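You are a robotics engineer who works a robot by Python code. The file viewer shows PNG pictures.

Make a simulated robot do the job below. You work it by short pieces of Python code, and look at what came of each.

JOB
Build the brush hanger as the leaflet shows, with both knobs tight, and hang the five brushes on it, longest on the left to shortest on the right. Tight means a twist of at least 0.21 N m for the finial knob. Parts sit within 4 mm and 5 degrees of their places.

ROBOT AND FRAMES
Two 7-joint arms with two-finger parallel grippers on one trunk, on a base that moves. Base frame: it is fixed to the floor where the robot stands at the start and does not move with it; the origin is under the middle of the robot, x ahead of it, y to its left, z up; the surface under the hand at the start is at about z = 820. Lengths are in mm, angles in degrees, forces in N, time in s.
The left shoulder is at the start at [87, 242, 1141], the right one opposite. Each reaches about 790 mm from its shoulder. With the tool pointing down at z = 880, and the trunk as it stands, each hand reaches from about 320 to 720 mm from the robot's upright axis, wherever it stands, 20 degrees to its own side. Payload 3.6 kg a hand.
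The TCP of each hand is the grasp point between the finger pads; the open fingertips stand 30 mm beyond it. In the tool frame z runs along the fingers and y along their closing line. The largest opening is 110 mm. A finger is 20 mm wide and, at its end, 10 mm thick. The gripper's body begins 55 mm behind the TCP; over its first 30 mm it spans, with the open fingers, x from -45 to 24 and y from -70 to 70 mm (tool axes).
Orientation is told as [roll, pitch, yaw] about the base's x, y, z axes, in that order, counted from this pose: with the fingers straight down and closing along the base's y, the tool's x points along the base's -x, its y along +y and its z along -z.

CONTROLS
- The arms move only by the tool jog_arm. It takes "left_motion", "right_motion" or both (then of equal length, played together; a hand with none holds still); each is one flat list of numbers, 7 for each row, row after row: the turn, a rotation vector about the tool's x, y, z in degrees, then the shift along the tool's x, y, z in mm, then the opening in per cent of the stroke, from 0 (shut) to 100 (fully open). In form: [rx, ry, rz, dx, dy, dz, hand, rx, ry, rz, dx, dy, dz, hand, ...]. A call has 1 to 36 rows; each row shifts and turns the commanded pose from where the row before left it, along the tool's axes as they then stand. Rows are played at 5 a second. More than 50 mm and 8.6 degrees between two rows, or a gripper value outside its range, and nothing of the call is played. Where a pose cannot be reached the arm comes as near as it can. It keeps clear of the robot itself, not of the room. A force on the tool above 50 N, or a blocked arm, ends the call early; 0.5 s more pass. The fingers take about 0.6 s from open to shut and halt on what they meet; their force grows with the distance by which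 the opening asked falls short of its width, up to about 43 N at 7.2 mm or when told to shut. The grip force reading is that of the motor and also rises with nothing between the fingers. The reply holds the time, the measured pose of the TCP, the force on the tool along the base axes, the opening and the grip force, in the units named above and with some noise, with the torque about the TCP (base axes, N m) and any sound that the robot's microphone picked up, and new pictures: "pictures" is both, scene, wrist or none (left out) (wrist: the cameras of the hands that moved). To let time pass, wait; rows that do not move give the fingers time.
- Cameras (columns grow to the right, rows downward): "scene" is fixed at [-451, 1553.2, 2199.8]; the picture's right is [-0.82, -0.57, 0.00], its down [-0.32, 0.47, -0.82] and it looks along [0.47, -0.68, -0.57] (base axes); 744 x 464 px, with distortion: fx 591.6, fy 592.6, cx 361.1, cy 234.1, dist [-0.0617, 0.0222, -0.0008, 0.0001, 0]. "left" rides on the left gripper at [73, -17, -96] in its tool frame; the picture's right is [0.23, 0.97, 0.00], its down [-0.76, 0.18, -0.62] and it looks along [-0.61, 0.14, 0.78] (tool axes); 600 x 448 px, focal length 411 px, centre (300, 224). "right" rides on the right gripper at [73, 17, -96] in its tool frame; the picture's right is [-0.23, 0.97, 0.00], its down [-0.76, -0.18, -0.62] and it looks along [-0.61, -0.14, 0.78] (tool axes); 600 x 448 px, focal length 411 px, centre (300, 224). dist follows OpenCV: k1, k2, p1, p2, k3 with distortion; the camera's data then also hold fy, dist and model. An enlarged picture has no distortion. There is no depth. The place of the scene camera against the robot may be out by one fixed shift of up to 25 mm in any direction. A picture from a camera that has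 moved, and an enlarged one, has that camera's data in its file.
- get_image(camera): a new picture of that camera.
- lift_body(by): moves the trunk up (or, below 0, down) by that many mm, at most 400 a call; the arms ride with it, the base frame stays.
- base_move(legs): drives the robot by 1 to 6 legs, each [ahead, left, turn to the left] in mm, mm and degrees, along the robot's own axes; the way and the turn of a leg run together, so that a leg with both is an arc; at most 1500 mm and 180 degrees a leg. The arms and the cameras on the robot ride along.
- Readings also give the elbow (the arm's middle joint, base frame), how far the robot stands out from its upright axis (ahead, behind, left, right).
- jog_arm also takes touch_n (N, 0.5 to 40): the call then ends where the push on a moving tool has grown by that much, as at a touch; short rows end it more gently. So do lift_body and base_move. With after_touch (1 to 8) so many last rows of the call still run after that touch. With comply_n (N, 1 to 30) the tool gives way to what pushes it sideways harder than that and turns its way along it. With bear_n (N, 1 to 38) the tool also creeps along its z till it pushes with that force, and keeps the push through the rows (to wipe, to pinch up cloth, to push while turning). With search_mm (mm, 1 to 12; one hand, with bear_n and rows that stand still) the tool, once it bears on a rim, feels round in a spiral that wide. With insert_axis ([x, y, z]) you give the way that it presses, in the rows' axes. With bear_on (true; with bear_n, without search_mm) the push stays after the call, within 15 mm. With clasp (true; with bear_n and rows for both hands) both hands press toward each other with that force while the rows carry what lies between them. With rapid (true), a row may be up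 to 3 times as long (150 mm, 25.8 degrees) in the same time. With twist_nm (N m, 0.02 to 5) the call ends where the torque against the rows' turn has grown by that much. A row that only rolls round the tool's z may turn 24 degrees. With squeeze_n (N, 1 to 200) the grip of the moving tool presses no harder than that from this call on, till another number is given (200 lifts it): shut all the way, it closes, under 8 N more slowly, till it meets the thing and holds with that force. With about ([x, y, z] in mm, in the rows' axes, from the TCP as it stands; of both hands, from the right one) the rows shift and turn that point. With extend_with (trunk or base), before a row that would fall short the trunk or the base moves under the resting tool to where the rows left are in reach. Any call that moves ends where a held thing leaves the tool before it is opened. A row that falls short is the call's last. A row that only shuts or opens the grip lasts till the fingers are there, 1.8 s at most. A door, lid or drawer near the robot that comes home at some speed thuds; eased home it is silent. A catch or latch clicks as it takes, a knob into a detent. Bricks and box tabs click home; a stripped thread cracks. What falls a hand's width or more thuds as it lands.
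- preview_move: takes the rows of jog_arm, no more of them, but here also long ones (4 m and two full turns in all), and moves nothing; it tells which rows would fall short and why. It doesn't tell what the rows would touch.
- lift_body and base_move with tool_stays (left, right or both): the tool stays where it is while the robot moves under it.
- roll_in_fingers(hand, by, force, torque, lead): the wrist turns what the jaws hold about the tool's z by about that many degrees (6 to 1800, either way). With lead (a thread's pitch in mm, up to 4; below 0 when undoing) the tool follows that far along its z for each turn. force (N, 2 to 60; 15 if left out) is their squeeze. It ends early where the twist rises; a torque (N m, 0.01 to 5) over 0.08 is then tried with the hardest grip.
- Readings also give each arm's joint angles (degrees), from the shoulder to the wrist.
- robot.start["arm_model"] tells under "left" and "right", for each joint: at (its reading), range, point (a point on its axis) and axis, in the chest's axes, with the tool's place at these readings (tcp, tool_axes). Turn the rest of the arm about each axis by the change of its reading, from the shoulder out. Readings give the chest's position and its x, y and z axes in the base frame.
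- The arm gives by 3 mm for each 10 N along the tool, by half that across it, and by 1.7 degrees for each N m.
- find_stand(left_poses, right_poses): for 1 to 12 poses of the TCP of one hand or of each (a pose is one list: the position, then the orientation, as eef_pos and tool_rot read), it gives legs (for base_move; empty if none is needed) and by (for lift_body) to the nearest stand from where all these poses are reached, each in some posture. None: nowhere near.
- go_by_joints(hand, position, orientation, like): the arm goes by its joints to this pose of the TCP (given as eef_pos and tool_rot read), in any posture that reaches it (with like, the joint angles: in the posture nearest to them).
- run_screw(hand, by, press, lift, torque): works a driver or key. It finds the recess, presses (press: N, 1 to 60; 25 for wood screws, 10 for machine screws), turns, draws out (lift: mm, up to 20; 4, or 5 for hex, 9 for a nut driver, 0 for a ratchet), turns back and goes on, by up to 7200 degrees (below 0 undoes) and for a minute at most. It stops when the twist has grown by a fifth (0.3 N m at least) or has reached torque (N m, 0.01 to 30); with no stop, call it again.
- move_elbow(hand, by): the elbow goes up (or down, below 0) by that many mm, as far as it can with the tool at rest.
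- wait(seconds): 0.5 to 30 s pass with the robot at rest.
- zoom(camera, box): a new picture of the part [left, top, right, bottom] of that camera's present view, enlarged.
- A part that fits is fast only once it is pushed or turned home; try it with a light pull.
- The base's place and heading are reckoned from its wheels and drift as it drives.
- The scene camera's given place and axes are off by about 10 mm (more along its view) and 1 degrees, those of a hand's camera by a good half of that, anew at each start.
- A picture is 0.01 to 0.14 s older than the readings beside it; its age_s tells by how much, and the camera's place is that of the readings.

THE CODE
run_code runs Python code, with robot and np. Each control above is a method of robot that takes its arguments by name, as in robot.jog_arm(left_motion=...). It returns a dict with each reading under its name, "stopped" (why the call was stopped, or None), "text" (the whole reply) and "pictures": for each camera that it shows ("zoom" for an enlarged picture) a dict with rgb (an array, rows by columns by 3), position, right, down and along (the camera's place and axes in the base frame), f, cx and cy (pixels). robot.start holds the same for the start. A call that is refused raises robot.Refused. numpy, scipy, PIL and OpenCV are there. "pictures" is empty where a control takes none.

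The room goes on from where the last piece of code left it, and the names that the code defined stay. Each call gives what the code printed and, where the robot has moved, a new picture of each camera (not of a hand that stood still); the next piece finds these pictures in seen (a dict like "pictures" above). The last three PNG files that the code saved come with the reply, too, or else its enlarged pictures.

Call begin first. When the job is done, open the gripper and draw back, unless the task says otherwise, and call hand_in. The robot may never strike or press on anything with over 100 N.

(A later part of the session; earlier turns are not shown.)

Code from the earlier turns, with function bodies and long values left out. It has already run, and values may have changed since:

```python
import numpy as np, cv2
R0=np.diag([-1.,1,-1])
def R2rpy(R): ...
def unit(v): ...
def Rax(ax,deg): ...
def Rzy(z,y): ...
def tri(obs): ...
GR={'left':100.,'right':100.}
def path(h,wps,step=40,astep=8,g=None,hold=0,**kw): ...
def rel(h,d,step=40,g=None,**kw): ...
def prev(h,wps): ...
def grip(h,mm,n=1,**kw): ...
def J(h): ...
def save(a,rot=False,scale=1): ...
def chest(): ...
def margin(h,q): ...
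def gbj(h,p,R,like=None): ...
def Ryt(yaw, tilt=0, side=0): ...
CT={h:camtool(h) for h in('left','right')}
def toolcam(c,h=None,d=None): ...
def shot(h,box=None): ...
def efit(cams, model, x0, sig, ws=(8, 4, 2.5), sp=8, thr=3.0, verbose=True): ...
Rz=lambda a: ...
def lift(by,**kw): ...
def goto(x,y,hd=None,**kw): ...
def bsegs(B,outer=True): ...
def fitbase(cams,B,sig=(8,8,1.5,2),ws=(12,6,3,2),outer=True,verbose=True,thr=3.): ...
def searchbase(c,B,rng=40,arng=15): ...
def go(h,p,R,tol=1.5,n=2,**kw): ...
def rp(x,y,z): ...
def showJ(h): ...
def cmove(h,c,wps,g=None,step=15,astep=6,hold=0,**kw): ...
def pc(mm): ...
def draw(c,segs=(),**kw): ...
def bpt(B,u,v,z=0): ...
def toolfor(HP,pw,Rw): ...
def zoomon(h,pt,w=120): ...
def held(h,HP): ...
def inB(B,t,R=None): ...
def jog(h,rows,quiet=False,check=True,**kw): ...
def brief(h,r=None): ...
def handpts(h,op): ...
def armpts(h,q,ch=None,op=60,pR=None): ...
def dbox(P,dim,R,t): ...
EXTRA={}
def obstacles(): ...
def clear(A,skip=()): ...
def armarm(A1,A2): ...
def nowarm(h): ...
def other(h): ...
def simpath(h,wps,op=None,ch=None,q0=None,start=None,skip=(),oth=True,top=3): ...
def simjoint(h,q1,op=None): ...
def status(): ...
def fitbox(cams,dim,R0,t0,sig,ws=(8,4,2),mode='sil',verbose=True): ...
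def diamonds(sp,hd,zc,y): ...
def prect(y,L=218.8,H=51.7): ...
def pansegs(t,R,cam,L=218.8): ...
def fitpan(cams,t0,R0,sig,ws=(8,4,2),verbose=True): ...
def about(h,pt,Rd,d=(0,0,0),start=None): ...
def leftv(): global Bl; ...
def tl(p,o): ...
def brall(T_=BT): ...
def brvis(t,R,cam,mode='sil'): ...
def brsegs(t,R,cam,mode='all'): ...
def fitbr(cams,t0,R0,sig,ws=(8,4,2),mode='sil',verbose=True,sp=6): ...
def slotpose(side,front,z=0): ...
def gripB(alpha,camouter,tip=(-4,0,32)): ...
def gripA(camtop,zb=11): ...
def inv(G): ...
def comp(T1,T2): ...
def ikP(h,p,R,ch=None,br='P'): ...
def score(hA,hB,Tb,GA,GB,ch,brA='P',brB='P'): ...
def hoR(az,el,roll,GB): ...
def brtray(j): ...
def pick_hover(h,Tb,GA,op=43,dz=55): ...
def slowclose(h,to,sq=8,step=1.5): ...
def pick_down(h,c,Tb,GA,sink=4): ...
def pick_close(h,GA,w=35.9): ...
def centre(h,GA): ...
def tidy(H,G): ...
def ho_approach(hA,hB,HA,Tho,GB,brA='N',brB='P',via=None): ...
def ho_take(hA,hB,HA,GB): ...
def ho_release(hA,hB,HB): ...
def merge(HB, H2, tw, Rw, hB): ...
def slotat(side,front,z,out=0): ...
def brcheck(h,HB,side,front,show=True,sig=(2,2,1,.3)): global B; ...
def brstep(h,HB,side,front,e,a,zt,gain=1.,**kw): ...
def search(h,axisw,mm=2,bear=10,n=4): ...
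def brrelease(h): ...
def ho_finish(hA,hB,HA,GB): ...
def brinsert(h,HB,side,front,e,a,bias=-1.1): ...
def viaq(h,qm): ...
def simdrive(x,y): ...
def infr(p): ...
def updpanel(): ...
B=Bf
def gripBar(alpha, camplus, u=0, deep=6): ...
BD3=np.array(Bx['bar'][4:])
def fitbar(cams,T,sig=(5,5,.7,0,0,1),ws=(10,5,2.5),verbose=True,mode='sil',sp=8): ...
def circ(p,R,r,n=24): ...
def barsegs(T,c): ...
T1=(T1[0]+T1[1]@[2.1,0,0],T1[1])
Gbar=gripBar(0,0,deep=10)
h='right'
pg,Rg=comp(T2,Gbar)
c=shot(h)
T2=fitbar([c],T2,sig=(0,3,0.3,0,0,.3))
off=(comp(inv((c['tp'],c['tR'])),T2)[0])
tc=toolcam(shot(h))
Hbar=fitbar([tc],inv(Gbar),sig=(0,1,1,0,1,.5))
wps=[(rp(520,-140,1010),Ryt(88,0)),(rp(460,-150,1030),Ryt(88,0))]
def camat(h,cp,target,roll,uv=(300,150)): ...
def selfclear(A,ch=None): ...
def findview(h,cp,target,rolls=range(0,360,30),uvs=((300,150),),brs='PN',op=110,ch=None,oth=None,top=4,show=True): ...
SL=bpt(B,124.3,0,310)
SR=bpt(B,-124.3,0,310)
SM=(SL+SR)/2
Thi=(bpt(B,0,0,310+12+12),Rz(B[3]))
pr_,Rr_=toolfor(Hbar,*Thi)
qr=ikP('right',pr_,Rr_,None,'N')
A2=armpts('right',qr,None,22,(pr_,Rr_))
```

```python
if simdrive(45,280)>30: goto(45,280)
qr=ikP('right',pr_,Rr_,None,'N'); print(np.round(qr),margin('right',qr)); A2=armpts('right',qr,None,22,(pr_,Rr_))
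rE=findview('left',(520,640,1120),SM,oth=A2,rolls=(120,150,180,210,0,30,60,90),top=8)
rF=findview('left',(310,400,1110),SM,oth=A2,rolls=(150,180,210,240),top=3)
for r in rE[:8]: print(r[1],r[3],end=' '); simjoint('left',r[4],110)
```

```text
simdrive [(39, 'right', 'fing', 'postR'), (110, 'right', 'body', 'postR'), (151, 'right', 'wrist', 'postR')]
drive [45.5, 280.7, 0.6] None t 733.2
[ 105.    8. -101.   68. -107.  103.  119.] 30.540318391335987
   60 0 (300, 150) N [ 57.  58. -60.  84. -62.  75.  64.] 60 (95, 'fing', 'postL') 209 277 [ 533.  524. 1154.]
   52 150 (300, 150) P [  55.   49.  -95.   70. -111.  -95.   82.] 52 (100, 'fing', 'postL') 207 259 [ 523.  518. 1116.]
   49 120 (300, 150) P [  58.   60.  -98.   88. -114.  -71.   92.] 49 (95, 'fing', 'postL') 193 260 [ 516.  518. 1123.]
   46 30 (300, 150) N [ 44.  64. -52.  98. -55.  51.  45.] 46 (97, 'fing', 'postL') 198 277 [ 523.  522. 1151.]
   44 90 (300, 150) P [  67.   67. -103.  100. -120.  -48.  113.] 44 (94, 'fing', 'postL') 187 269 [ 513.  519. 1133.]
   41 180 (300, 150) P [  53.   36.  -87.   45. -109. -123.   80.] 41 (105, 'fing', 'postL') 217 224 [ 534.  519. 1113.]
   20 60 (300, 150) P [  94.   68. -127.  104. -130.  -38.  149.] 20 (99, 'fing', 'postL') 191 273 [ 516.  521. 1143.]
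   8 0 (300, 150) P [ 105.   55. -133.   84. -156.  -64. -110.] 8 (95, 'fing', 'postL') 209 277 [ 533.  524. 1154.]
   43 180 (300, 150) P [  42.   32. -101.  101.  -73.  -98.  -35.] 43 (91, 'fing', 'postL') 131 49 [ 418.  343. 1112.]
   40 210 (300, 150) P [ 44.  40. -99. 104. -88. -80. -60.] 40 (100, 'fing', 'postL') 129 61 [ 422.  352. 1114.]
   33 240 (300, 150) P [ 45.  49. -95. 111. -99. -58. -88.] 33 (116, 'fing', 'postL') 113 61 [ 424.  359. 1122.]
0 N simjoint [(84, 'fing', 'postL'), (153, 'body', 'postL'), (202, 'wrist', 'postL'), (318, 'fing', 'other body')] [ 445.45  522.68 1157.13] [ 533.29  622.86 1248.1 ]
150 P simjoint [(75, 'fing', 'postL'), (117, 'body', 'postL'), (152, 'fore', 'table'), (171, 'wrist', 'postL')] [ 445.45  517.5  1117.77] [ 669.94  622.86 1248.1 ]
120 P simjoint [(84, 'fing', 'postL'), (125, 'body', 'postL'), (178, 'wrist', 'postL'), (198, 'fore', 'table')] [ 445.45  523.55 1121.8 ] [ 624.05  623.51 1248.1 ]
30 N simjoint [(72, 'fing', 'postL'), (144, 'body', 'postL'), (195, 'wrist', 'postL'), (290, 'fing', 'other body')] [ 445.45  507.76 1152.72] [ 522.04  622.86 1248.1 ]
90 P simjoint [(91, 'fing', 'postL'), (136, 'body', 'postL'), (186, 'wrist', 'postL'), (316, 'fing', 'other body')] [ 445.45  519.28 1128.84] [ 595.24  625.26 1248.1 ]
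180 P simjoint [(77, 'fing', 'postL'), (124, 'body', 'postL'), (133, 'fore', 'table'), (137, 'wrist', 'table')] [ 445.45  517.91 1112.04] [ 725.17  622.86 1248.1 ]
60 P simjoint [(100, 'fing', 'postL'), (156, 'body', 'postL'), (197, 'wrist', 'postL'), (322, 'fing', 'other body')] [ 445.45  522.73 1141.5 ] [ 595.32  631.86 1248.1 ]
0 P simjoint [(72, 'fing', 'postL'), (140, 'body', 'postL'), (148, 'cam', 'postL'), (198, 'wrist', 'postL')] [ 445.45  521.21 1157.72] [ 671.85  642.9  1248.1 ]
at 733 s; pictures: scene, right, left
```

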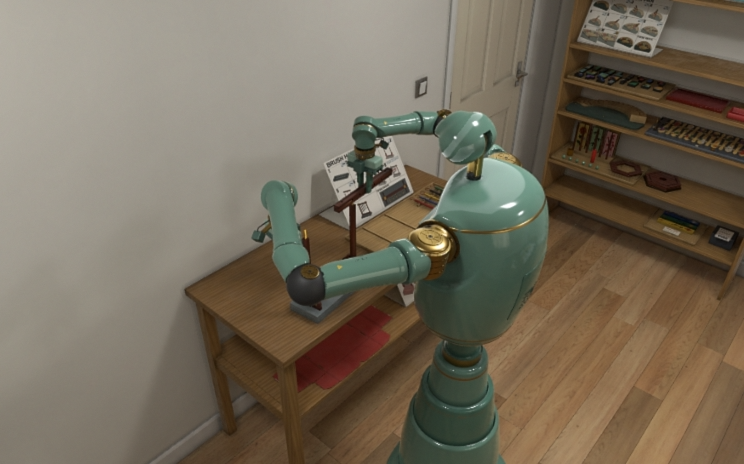

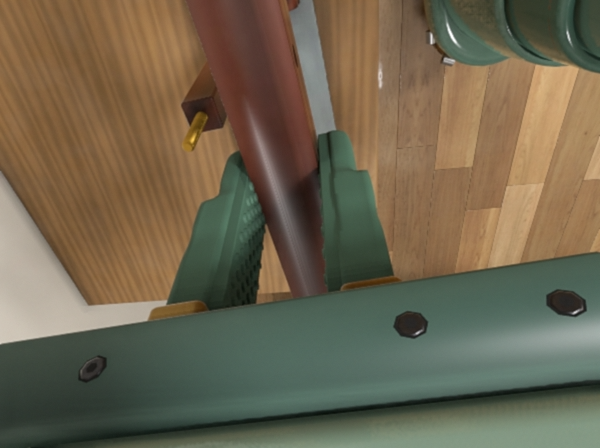

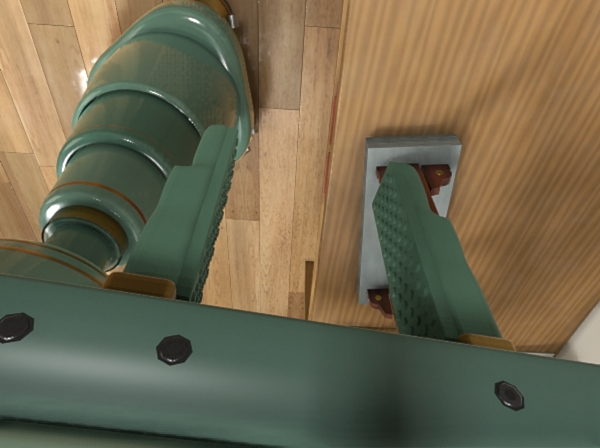

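```python
grip('left',110,n=2,quiet=True); c=shot('left'); B0=searchbase(c,B,rng=16,arng=2); Bf=fitbase([c],B0,sig=(4,4,.5,1),ws=(6,3,2)); save(draw(c,bsegs(Bf)))
print(Bf-B)
if efit.med<.3: B=Bf; updpanel()
SL=bpt(B,124.3,0,310); SR=bpt(B,-124.3,0,310); SM=(SL+SR)/2
VE=camat('left',np.array([520,640,1115.]),SM,150); qE=ikP('left',*VE,None,'P'); print(np.round(qE)); simjoint('left',qE,110)
gbj('left',*VE,qE)
Thi=(bpt(B,0,0,310+12+25),Rz(B[3])); pr_,Rr_=toolfor(Hbar,*Thi)
go('right',pr_,Rr_,step=20,touch_n=4)
c=shot('left'); save(draw(c,barsegs(held('right',Hbar),c),pts=[SL,SR]),rot=True)
```

```text
fit [563.83 263.05 852.76  87.4 ] n [99] med 0.35 sd [0.24 0.42 0.47 0.13]
[ 2.14 -2.74  0.34 -0.48]
[  54.   48.  -94.   68. -110.  -97.   83.]
simjoint [(76, 'fing', 'postL'), (118, 'body', 'postL'), (145, 'fore', 'table'), (171, 'wrist', 'postL')] [ 443.74  518.28 1112.52] [ 671.93  623.38 1248.57]
Traceback (most recent call last):
  File "code142", line 6, in <module>
    gbj('left',*VE,qE)
    ~~~^^^^^^^^^^^^^^^
Refused: it found no way there; nothing moved
at 734 s; pictures: scene, left, im0107.png
```

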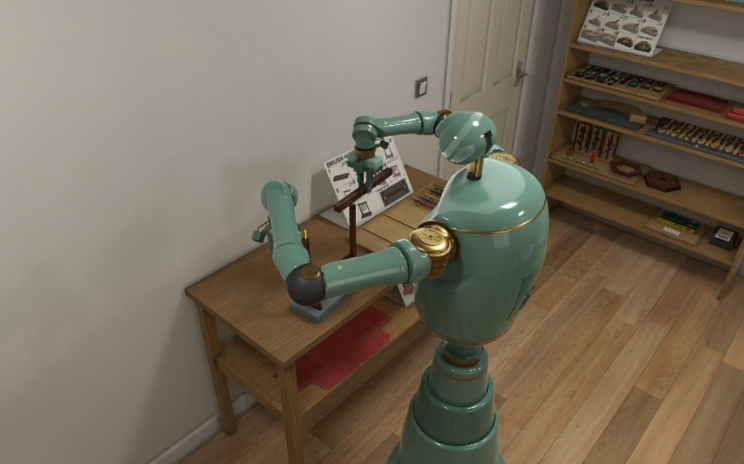

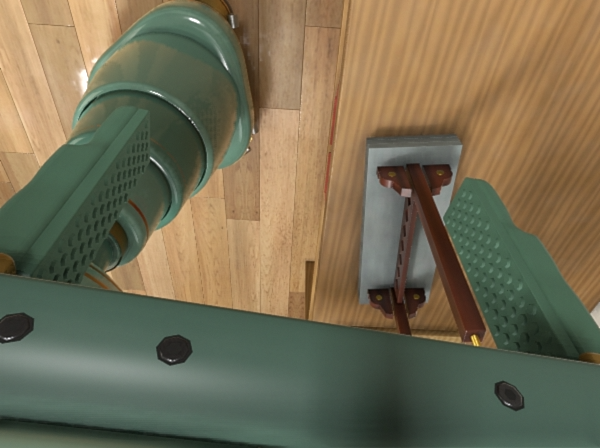

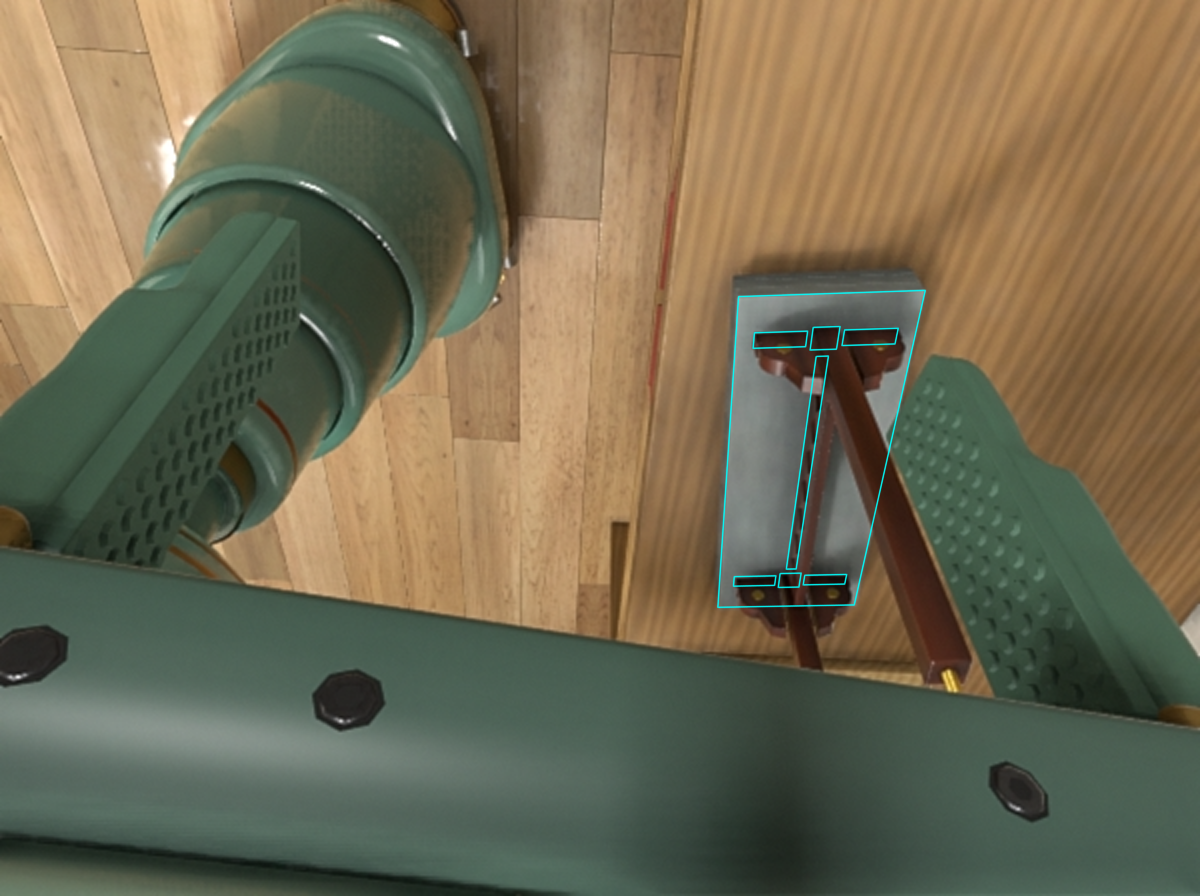

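```python
B=Bf; updpanel()
SL=bpt(B,124.3,0,310); SR=bpt(B,-124.3,0,310); SM=(SL+SR)/2
VE=camat('left',np.array([525,650,1120.]),SM,0)
wps=[((500,600,1200),Ryt(-95,-30)),VE]; simpath('left',wps,op=110); path('left',wps,hold=2); showJ('left')
Thi=(bpt(B,0,0,310+12+25),Rz(B[3])); pr_,Rr_=toolfor(Hbar,*Thi)
go('right',pr_,Rr_,step=20,touch_n=4)
c=shot('left'); save(draw(c,barsegs(held('right',Hbar),c),pts=[SL,SR]),rot=True)
```

```text
sim left err 0.000 margin 38 q [ 61.  58. -66.  81. -58.  76.  60.] [(107, 'fing', 'postL'), (175, 'body', 'postL'), (214, 'wrist', 'postL')]
L t=737 p=[ 537.3  534.5 1152.1] rot=[  29.6  -64.3 -116.3] F=[ 0.1 -0.9  0.5] M=[0.01 0.   0.  ] op=110.0 gf=0.1 
   J left [ 53.5  55.9 -54.1  80.6 -66.9  80.2  61.9] elbow [236.1, 774.7, 1240.2]
R t=743 p=[ 564.6  262.1 1220.6] rot=[ 0.  -0.8 87.5] F=[-0.5 -0.6 -1.5] M=[0.02 0.03 0.01] op=21.5 gf=41.4
at 743 s; pictures: scene, right, left, im0108.png
```

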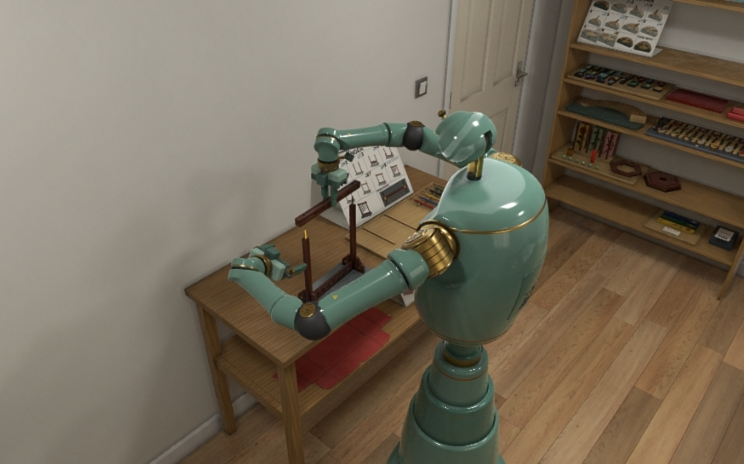

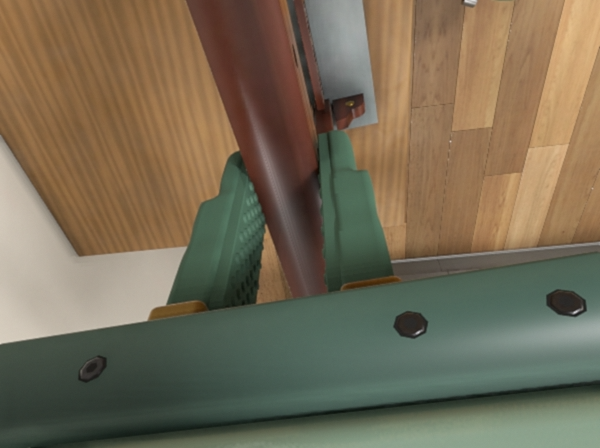

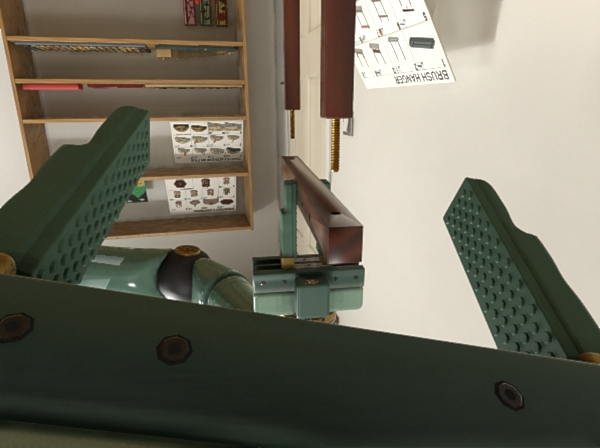

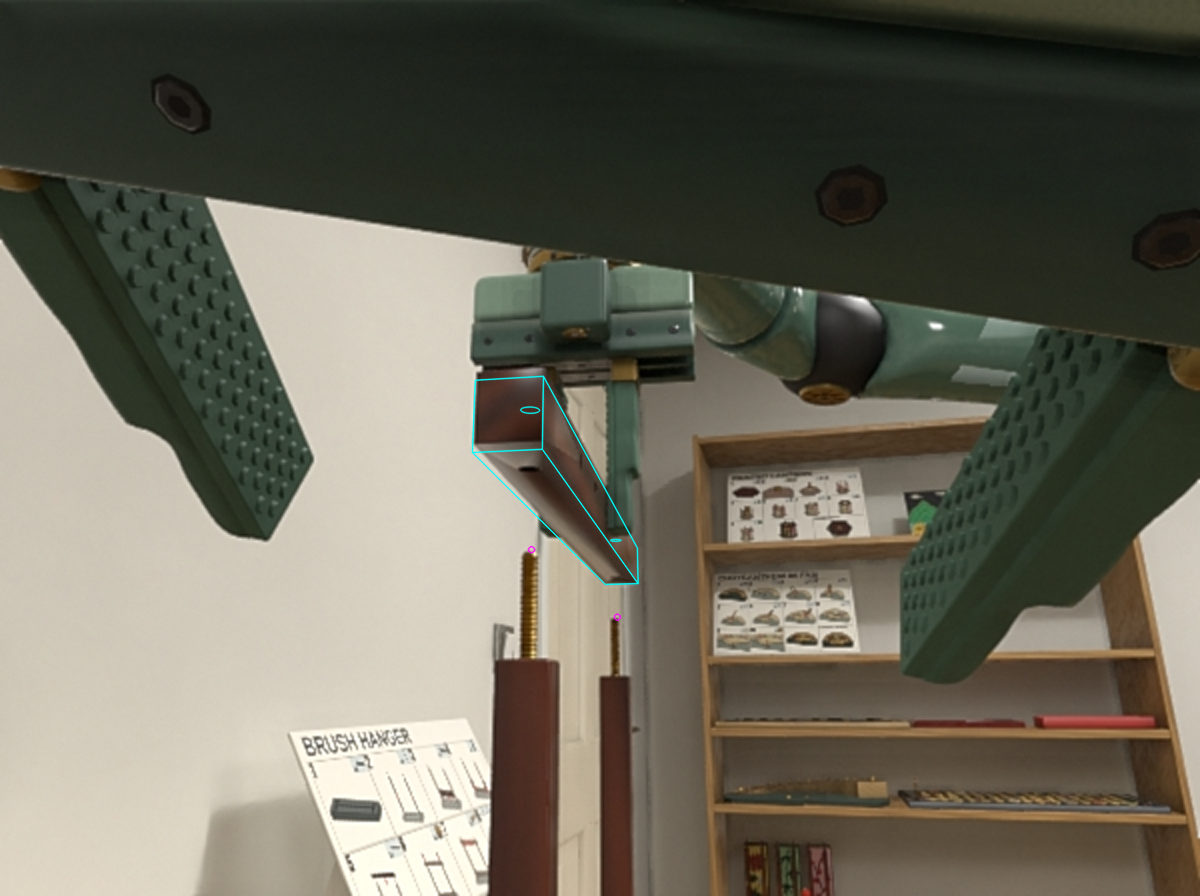

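```python
rel('right',[0,0,-19],step=5,touch_n=2.5,hold=2)
cE=shot('left'); _,zEL=zoomon('left',SL+[0,0,5],100); _,zER=zoomon('left',SR+[0,0,5],100)
save(np.hstack([zEL['rgb'][::-1,::-1],zER['rgb'][::-1,::-1]]))
for cp in[(330,470,1100),(350,520,1100)]:
  for roll in(0,-30,30,-60,60):
    V=camat('left',np.array(cp,float),SM,roll); print(cp,roll,end=' '); simpath('left',[camat('left',np.array([410,600,1110.]),SM,roll/2),V],op=110); print('     ',prev('left',[camat('left',np.array([410,600,1110.]),SM,roll/2),V])[:100])
```

```text
R t=745 p=[ 562.   258.6 1204. ] rot=[ 0.  -0.8 87.5] F=[-0.4 -0.6 -1.6] M=[ 0.   -0.01 -0.01] op=21.5 gf=41.2 
(330, 470, 1100) 0 sim left err 0.000 margin 2 q [  -9.   10.   -7.  142. -161.   72.  123.] [(75, 'fing', 'postL'), (145, 'body', 'postL'), (151, 'fing', 'other body')]
      every row is in reach
(330, 470, 1100) -30 sim left err 0.000 margin 11 q [ 53.  68. -84. 133. -19. -13. 103.] [(69, 'fing', 'postL'), (134, 'body', 'postL'), (153, 'fing', 'other body')]
      every row is in reach
(330, 470, 1100) 30 sim left err 0.006 margin 0 q [ 41.  53. -82. 144.  -8. -72.  55.] [(84, 'fing', 'postL'), (132, 'fing', 'other body'), (158, 'body', 'postL')]
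      every row is in reach
(330, 470, 1100) -60 sim left err 0.000 margin 23 q [ 34.  64. -63. 121.  -6.  16.  97.] [(66, 'fing', 'postL'), (124, 'body', 'postL'), (138, 'fing', 'other body')]
      every row is in reach
(330, 470, 1100) 60 sim left err 0.000 margin 2 q [ 23.  43. -74. 139. -28. -78.  28.] [(94, 'fing', 'postL'), (120, 'fing', 'other body'), (167, 'body', 'postL')]
      every row is in reach
(350, 520, 1100) 0 sim left err 0.000 margin 8 q [  -4.   36.   -8.  136. -134.   55.  132.] [(82, 'fing', 'postL'), (151, 'body', 'postL'), (171, 'fing', 'other body')]
      every row is in reach
(350, 520, 1100) -30 sim left err 0.000 margin 19 q [ 45.  71. -70. 125. -38.  13. 110.] [(75, 'fing', 'postL'), (142, 'body', 'postL'), (168, 'fing', 'other body')]
      every row is in reach
(350, 520, 1100) 30 sim left err 0.000 margin 2 q [ 50.  68. -88. 142. -17. -47.  56.] [(91, 'fing', 'postL'), (154, 'fing', 'other body'), (165, 'body', 'postL')]
      every row is in reach
(350, 520, 1100) -60 sim left err 0.000 margin 32 q [ 39.  66. -65. 112. -20.  37. 104.] [(72, 'fing', 'postL'), (133, 'body', 'postL'), (157, 'fing', 'other body')]
      every row is in reach
(350, 520, 1100) 60 sim left err 0.000 margin 4 q [ 28.  59. -76. 140. -33. -60.  35.] [(95, 'fing', 'postL'), (141, 'fing', 'other body'), (167, 'body', 'postL')]
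      every row is in reach
at 745 s; pictures: scene, right, im0109.png
```

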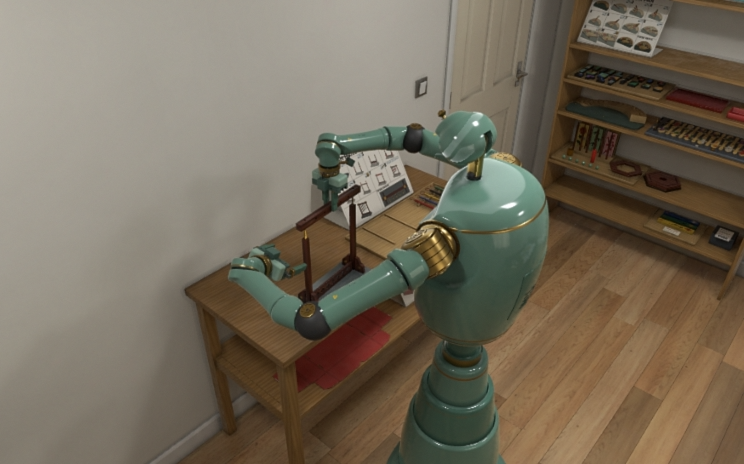

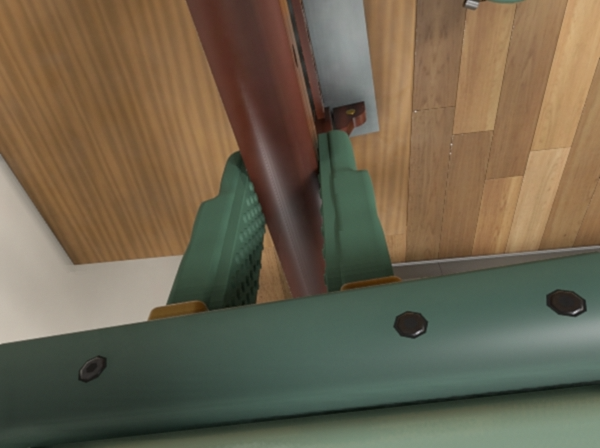

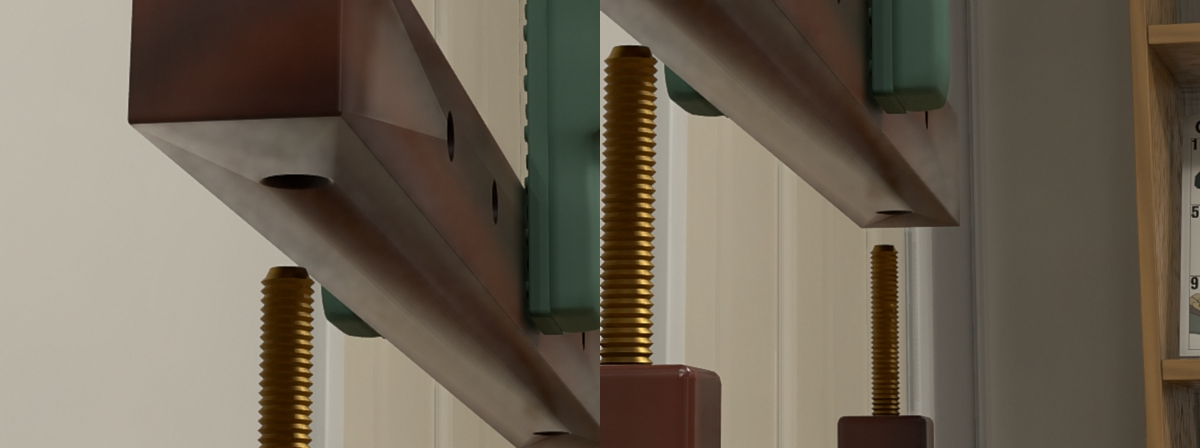

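```python
VF=camat('left',np.array([345,500,1095.]),SM,-60); VM=camat('left',np.array([410,600,1110.]),SM,-30)
path('left',[VM,VF],hold=2); showJ('left'); print(clear(nowarm('left'))[:2])
cF=shot('left'); _,zFL=zoomon('left',SL+[0,0,5],100); _,zFR=zoomon('left',SR+[0,0,5],100)
save(np.hstack([zFL['rgb'][::-1,::-1],zFR['rgb'][::-1,::-1]]))
```

```text
L t=747 p=[ 434.3  426.4 1131. ] rot=[-86.  -44.9  15.6] F=[0.1 0.2 0.2] M=[ 0.02 -0.02  0.01] op=110.0 gf=0.1 
   J left [ 25.1  61.3 -49.6 114.9 -32.3  31.7 114.2] elbow [156.1, 786.8, 1195.7]
[(70, 'fing', 'postL'), (126, 'body', 'postL')]
at 747 s; pictures: scene, left, im0110.png
```

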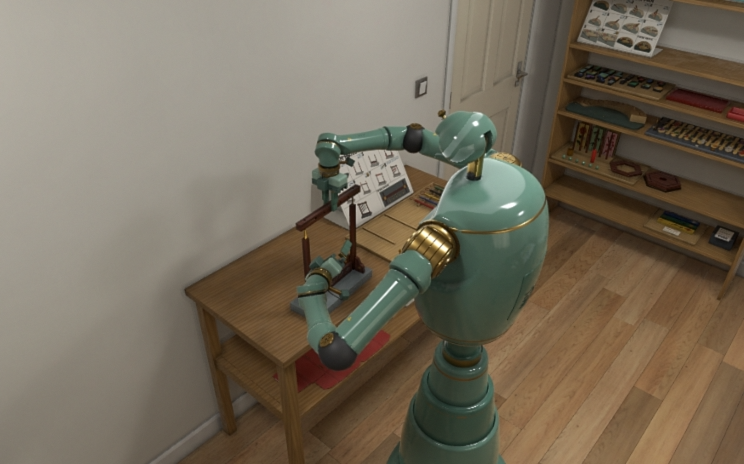

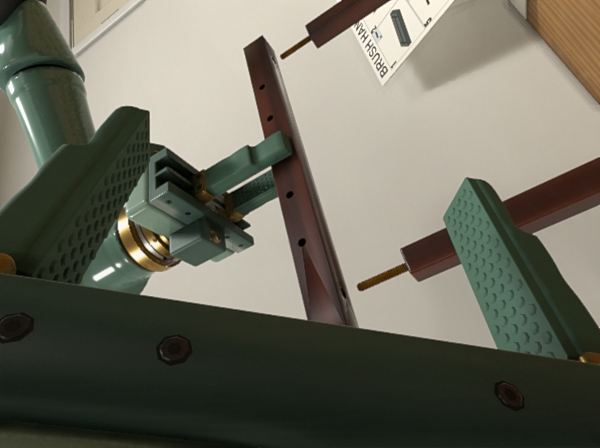

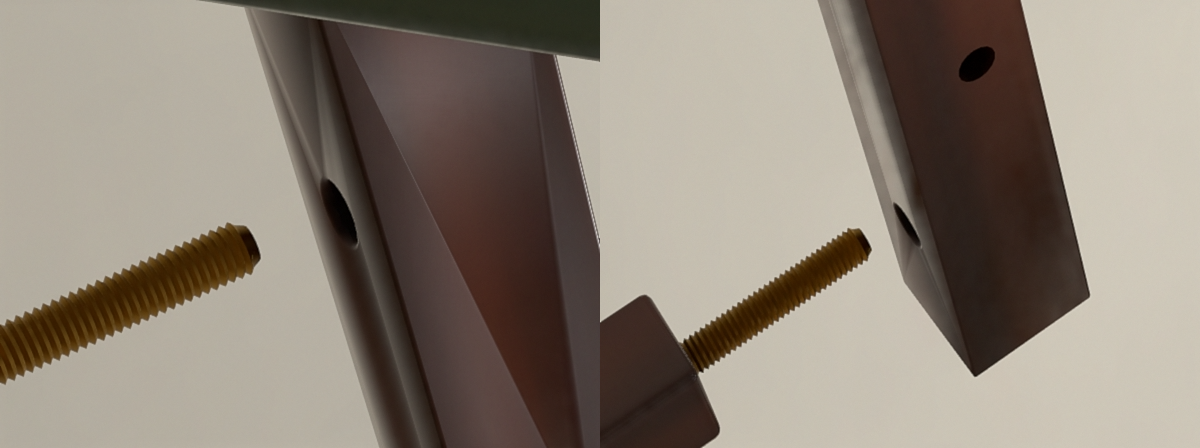

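```python
def r180(c,u,v): return (c,599-u,447-v)
hL,e1=tri([r180(zEL,297,181.5),r180(zFL,339,213)]); sL,e2=tri([r180(zEL,289,269),r180(zFL,252,243)])
hR,e3=tri([r180(zER,294,212.5),r180(zFR,306.5,224.5)]); sR,e4=tri([r180(zER,283.5,246),r180(zFR,265,240)])
print(hL,sL,sL-hL,e1,e2); print(hR,sR,sR-hR,e3,e4); print(np.linalg.norm(hL-hR),np.linalg.norm(sL-sR))
t,R=held('right',Hbar); print(t+R@[124.3,0,-11.8],t+R@[-124.3,0,-11.8],SL,SR)
```

```text
[ 569.26  385.74 1172.2 ] [ 569.89  386.36 1162.29] [ 0.63  0.61 -9.91] [0.25 0.25] [0.22 0.22]
[ 557.79  136.23 1168.99] [ 560.11  135.46 1162.24] [ 2.32 -0.77 -6.75] [0.06 0.06] [0.04 0.04]
249.7950121509024 251.08353091597678
[ 568.98  384.29 1171.17] [ 557.11  135.98 1170.26] [ 569.45  387.22 1162.76] [ 558.2   138.87 1162.76]
at 747 s; pictures: none, as the robot has not moved
```

```python
mid=(hL+hR)/2; Rd=Rz(0.39)@Rax([1,0,0],-0.73)
p1,R1=about('right',mid,Rd,[1.5,-0.1,-4.5]); path('right',[(p1,R1)],step=1.5,astep=.3,hold=2,touch_n=2.5)
_,zFL=zoomon('left',SL+[0,0,0],100); _,zFR=zoomon('left',SR+[0,0,0],100)
save(np.hstack([zFL['rgb'][::-1,::-1],zFR['rgb'][::-1,::-1]]))
path('left',[VM,VE],hold=2,quiet=True)
_,zEL=zoomon('left',SL+[0,0,0],100); _,zER=zoomon('left',SR+[0,0,0],100)
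save(np.hstack([zEL['rgb'][::-1,::-1],zER['rgb'][::-1,::-1]]))
```

```text
R t=749 p=[ 564.   260.5 1201.4] rot=[-0.1 -0.3 88. ] F=[ 0.1 -0.1 -0.9] M=[ 0.02 -0.05 -0.02] op=21.5 gf=41.1
at 751 s; pictures: scene, right, left, im0111.png, im0112.png
```

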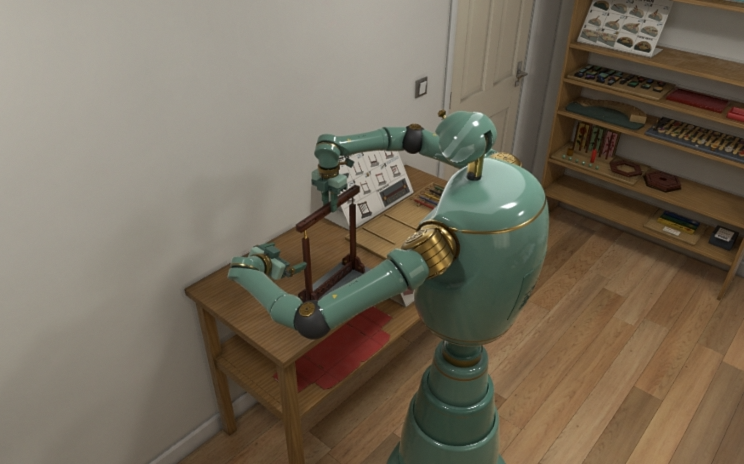

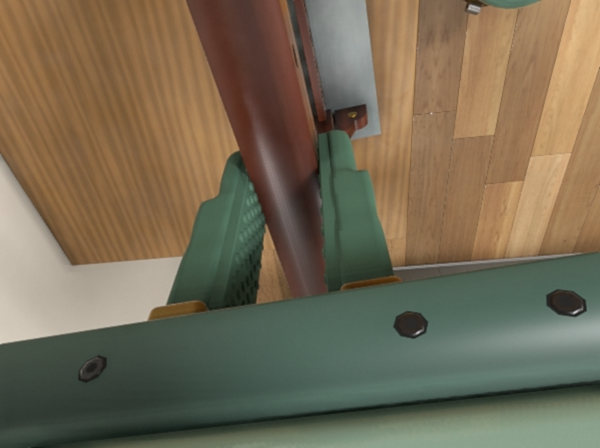

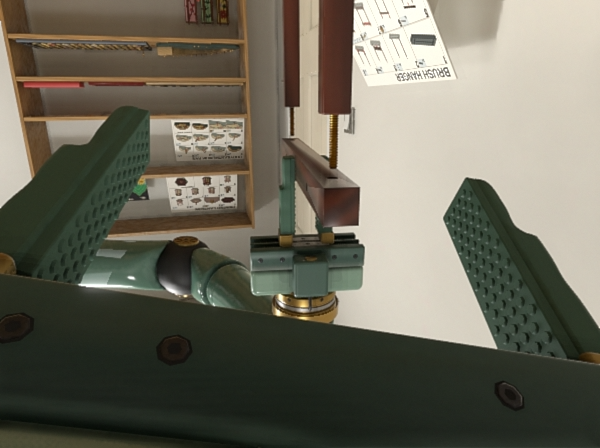

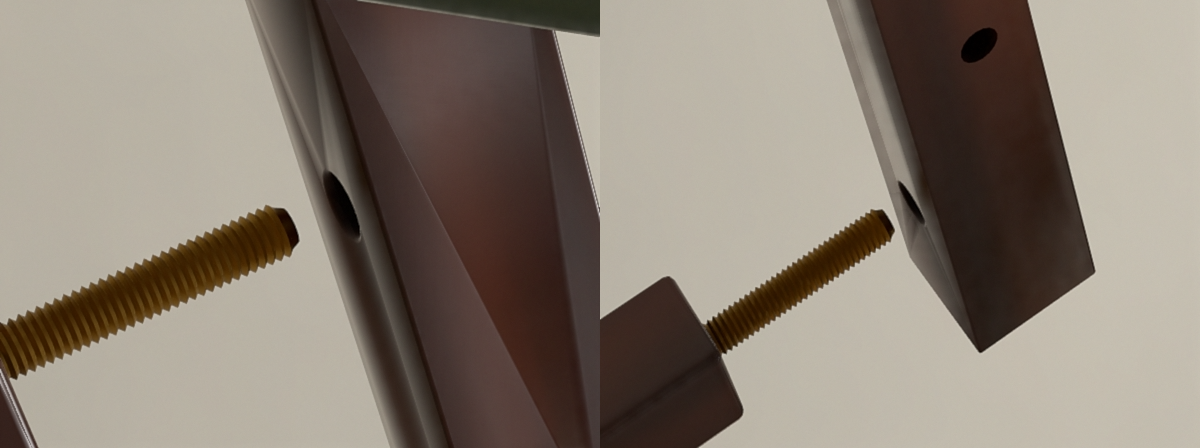

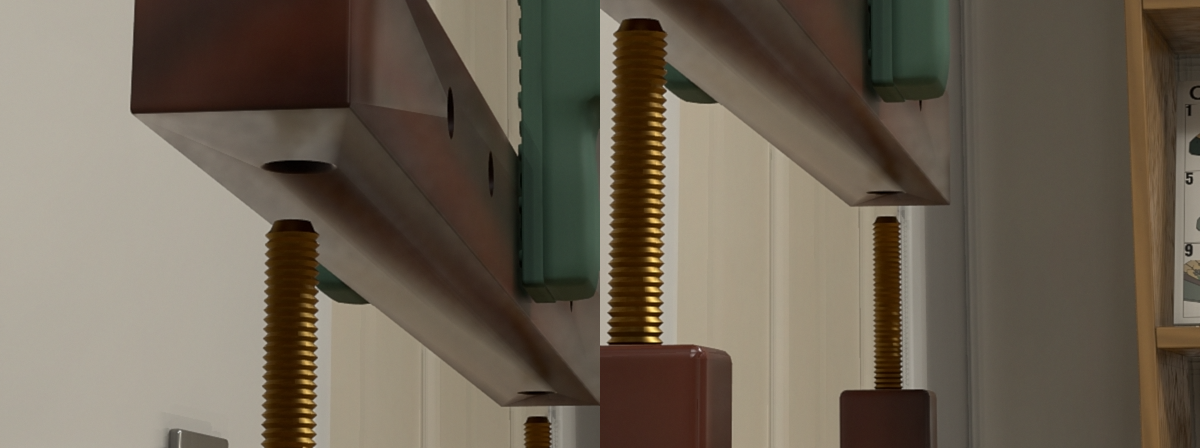

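```python
r=rel('right',[0.3,0,-12],step=1.5,touch_n=2.5,hold=2)
_,zEL=zoomon('left',SL+[0,0,0],100); _,zER=zoomon('left',SR+[0,0,0],100)
save(np.hstack([zEL['rgb'][::-1,::-1],zER['rgb'][::-1,::-1]]))
```

```text
R t=754 p=[ 564.1  261.  1187.2] rot=[-0.1 -0.3 88. ] F=[-0.4 -0.4 -1.2] M=[0.   0.   0.01] op=21.5 gf=41.1
at 754 s; pictures: scene, right, im0113.png
```

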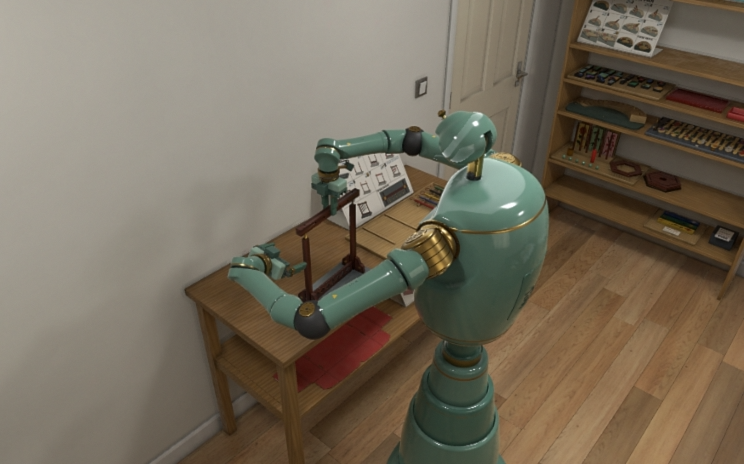

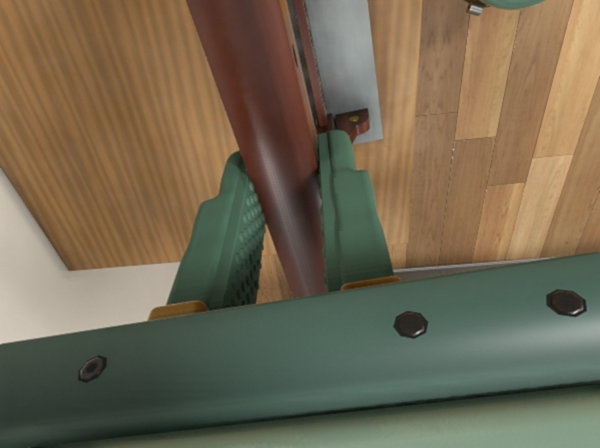

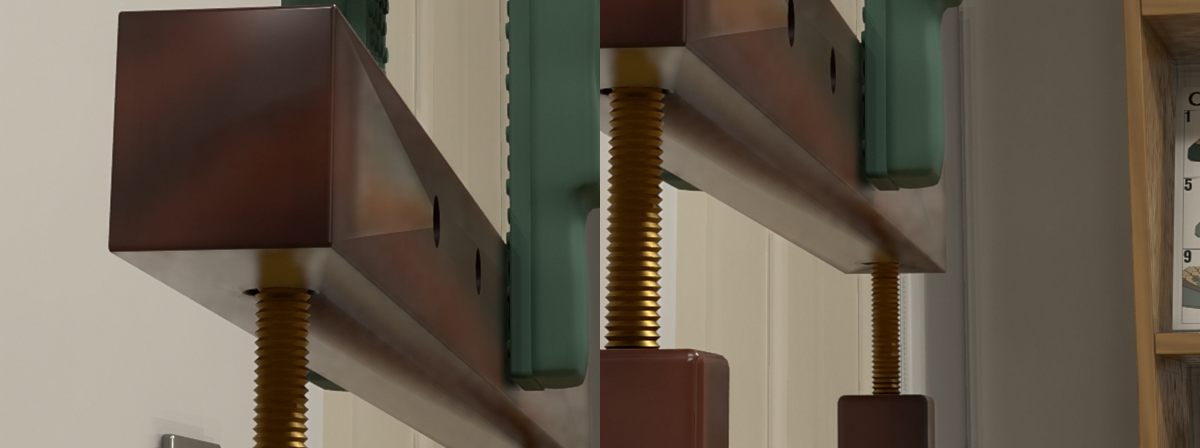

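```python
r=rel('right',[-0.4,0,-31],step=2,touch_n=3.5,hold=1)
_,zEL=zoomon('left',SL+[0,0,-22],100); _,zER=zoomon('left',SR+[0,0,-22],100)
save(np.hstack([zEL['rgb'][::-1,::-1],zER['rgb'][::-1,::-1]]))
```

```text
R t=758 p=[ 564.7  260.7 1160.2] rot=[-0.1 -0.1 88.1] F=[ 0.5 -0.1 -1.5] M=[-0.03 -0.03 -0.01] op=21.5 gf=41.7 STOP: stopped in row 17 (right hand): the force on the tool changed by as much as was asked; the commanded pose now lies on the row's line, as far along as
at 758 s; pictures: scene, right, im0114.png
```

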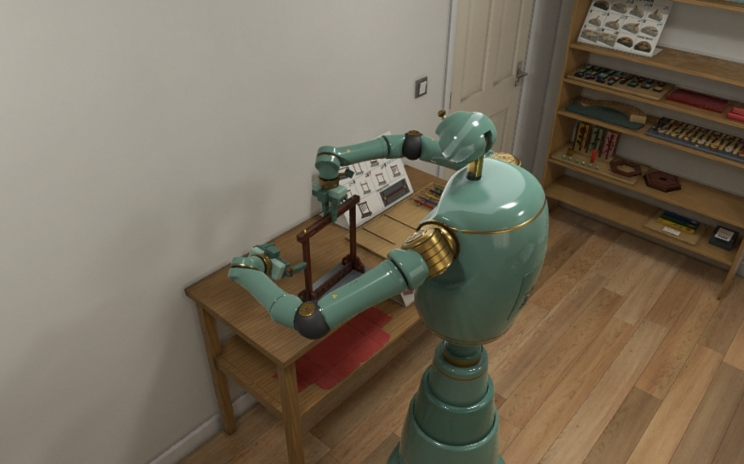

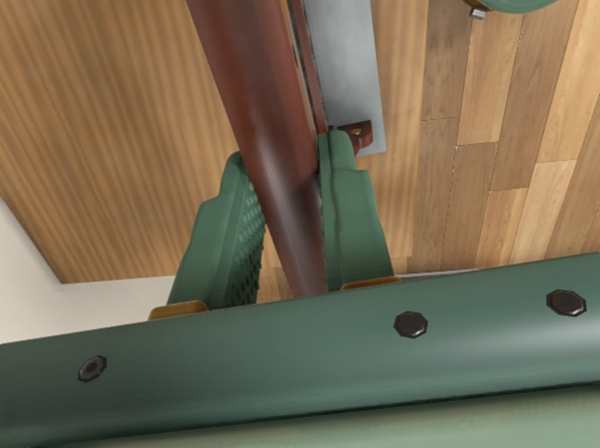

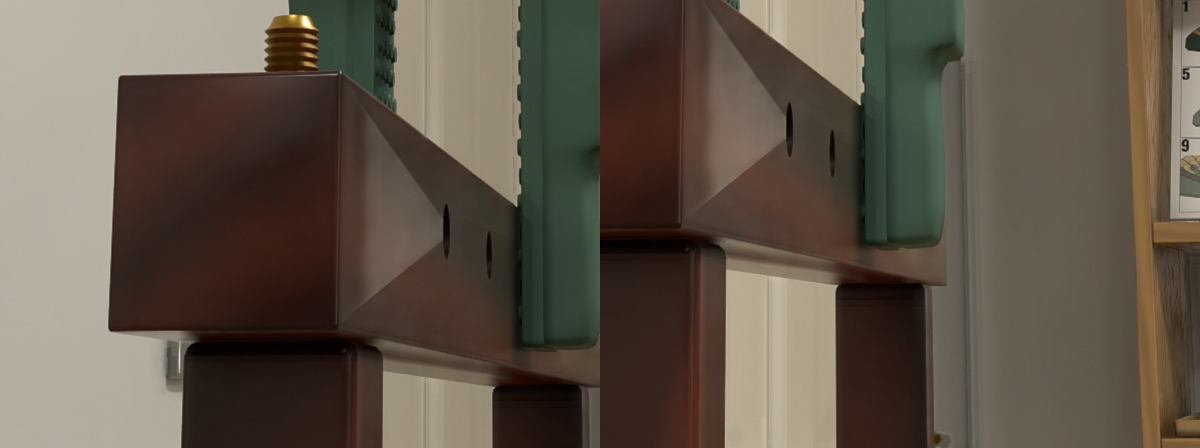

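```python
grip('right',50,n=2); rel('right',[0,0,70],step=15,touch_n=4,hold=1)
Tbp=(bpt(B,0,0,1139.3-B[2]),Rz(B[3]))
cE=shot('left'); _,zEL=zoomon('left',SL+[0,0,-15],100)
path('left',[VM,camat('left',np.array([345,500,1170.]),SM,-60,(300,120))],hold=2)
cF=shot('left'); _,zFL=zoomon('left',SL+[0,0,-15],100); _,zFR=zoomon('left',SR+[0,0,-15],100)
Tbp=fitbar([cE,cF],Tbp,sig=(3,3,2,.5,.3,.5),ws=(6,3,2)); print(Tbp[0],R2rpy(Tbp[1]@R0),inB(B,Tbp[0]))
save(draw(cF,barsegs(Tbp,cF)),rot=True); save(np.hstack([draw(z,barsegs(Tbp,z),scale=1)[::-1,::-1] for z in(zFL,zFR)]))
EXTRA['bar']=(list(BD3),Tbp[1],Tbp[0])
```

```text
R t=758 p=[ 565.1  261.  1159.7] rot=[-0.1 -0.1 88.1] F=[-0.6  0.4 -0.7] M=[ 0.01 -0.05  0.03] op=50.7 gf=0.0 
R t=762 p=[ 563.7  261.7 1230.9] rot=[-0.1 -0.1 88.1] F=[ 0.3  1.2 -0.6] M=[ 0.    0.01 -0.01] op=50.7 gf=0.0 
L t=764 p=[ 442.4  428.6 1182.5] rot=[-72.5 -39.1  10. ] F=[ 0.1  0.3 -0.1] M=[0.   0.01 0.02] op=110.0 gf=0.0 
fit [-0.52 -0.42  0.15  0.01 -0.03 -0.04] n [26, 48] med 0.21 sd [0.26 0.34 0.13 0.42 0.07 0.13]
[ 564.22  262.51 1139.45] [ 0.01 -0.03 87.36] [ -0.52  -0.42 286.69]
at 764 s; pictures: scene, right, left, im0115.png, im0116.png
```

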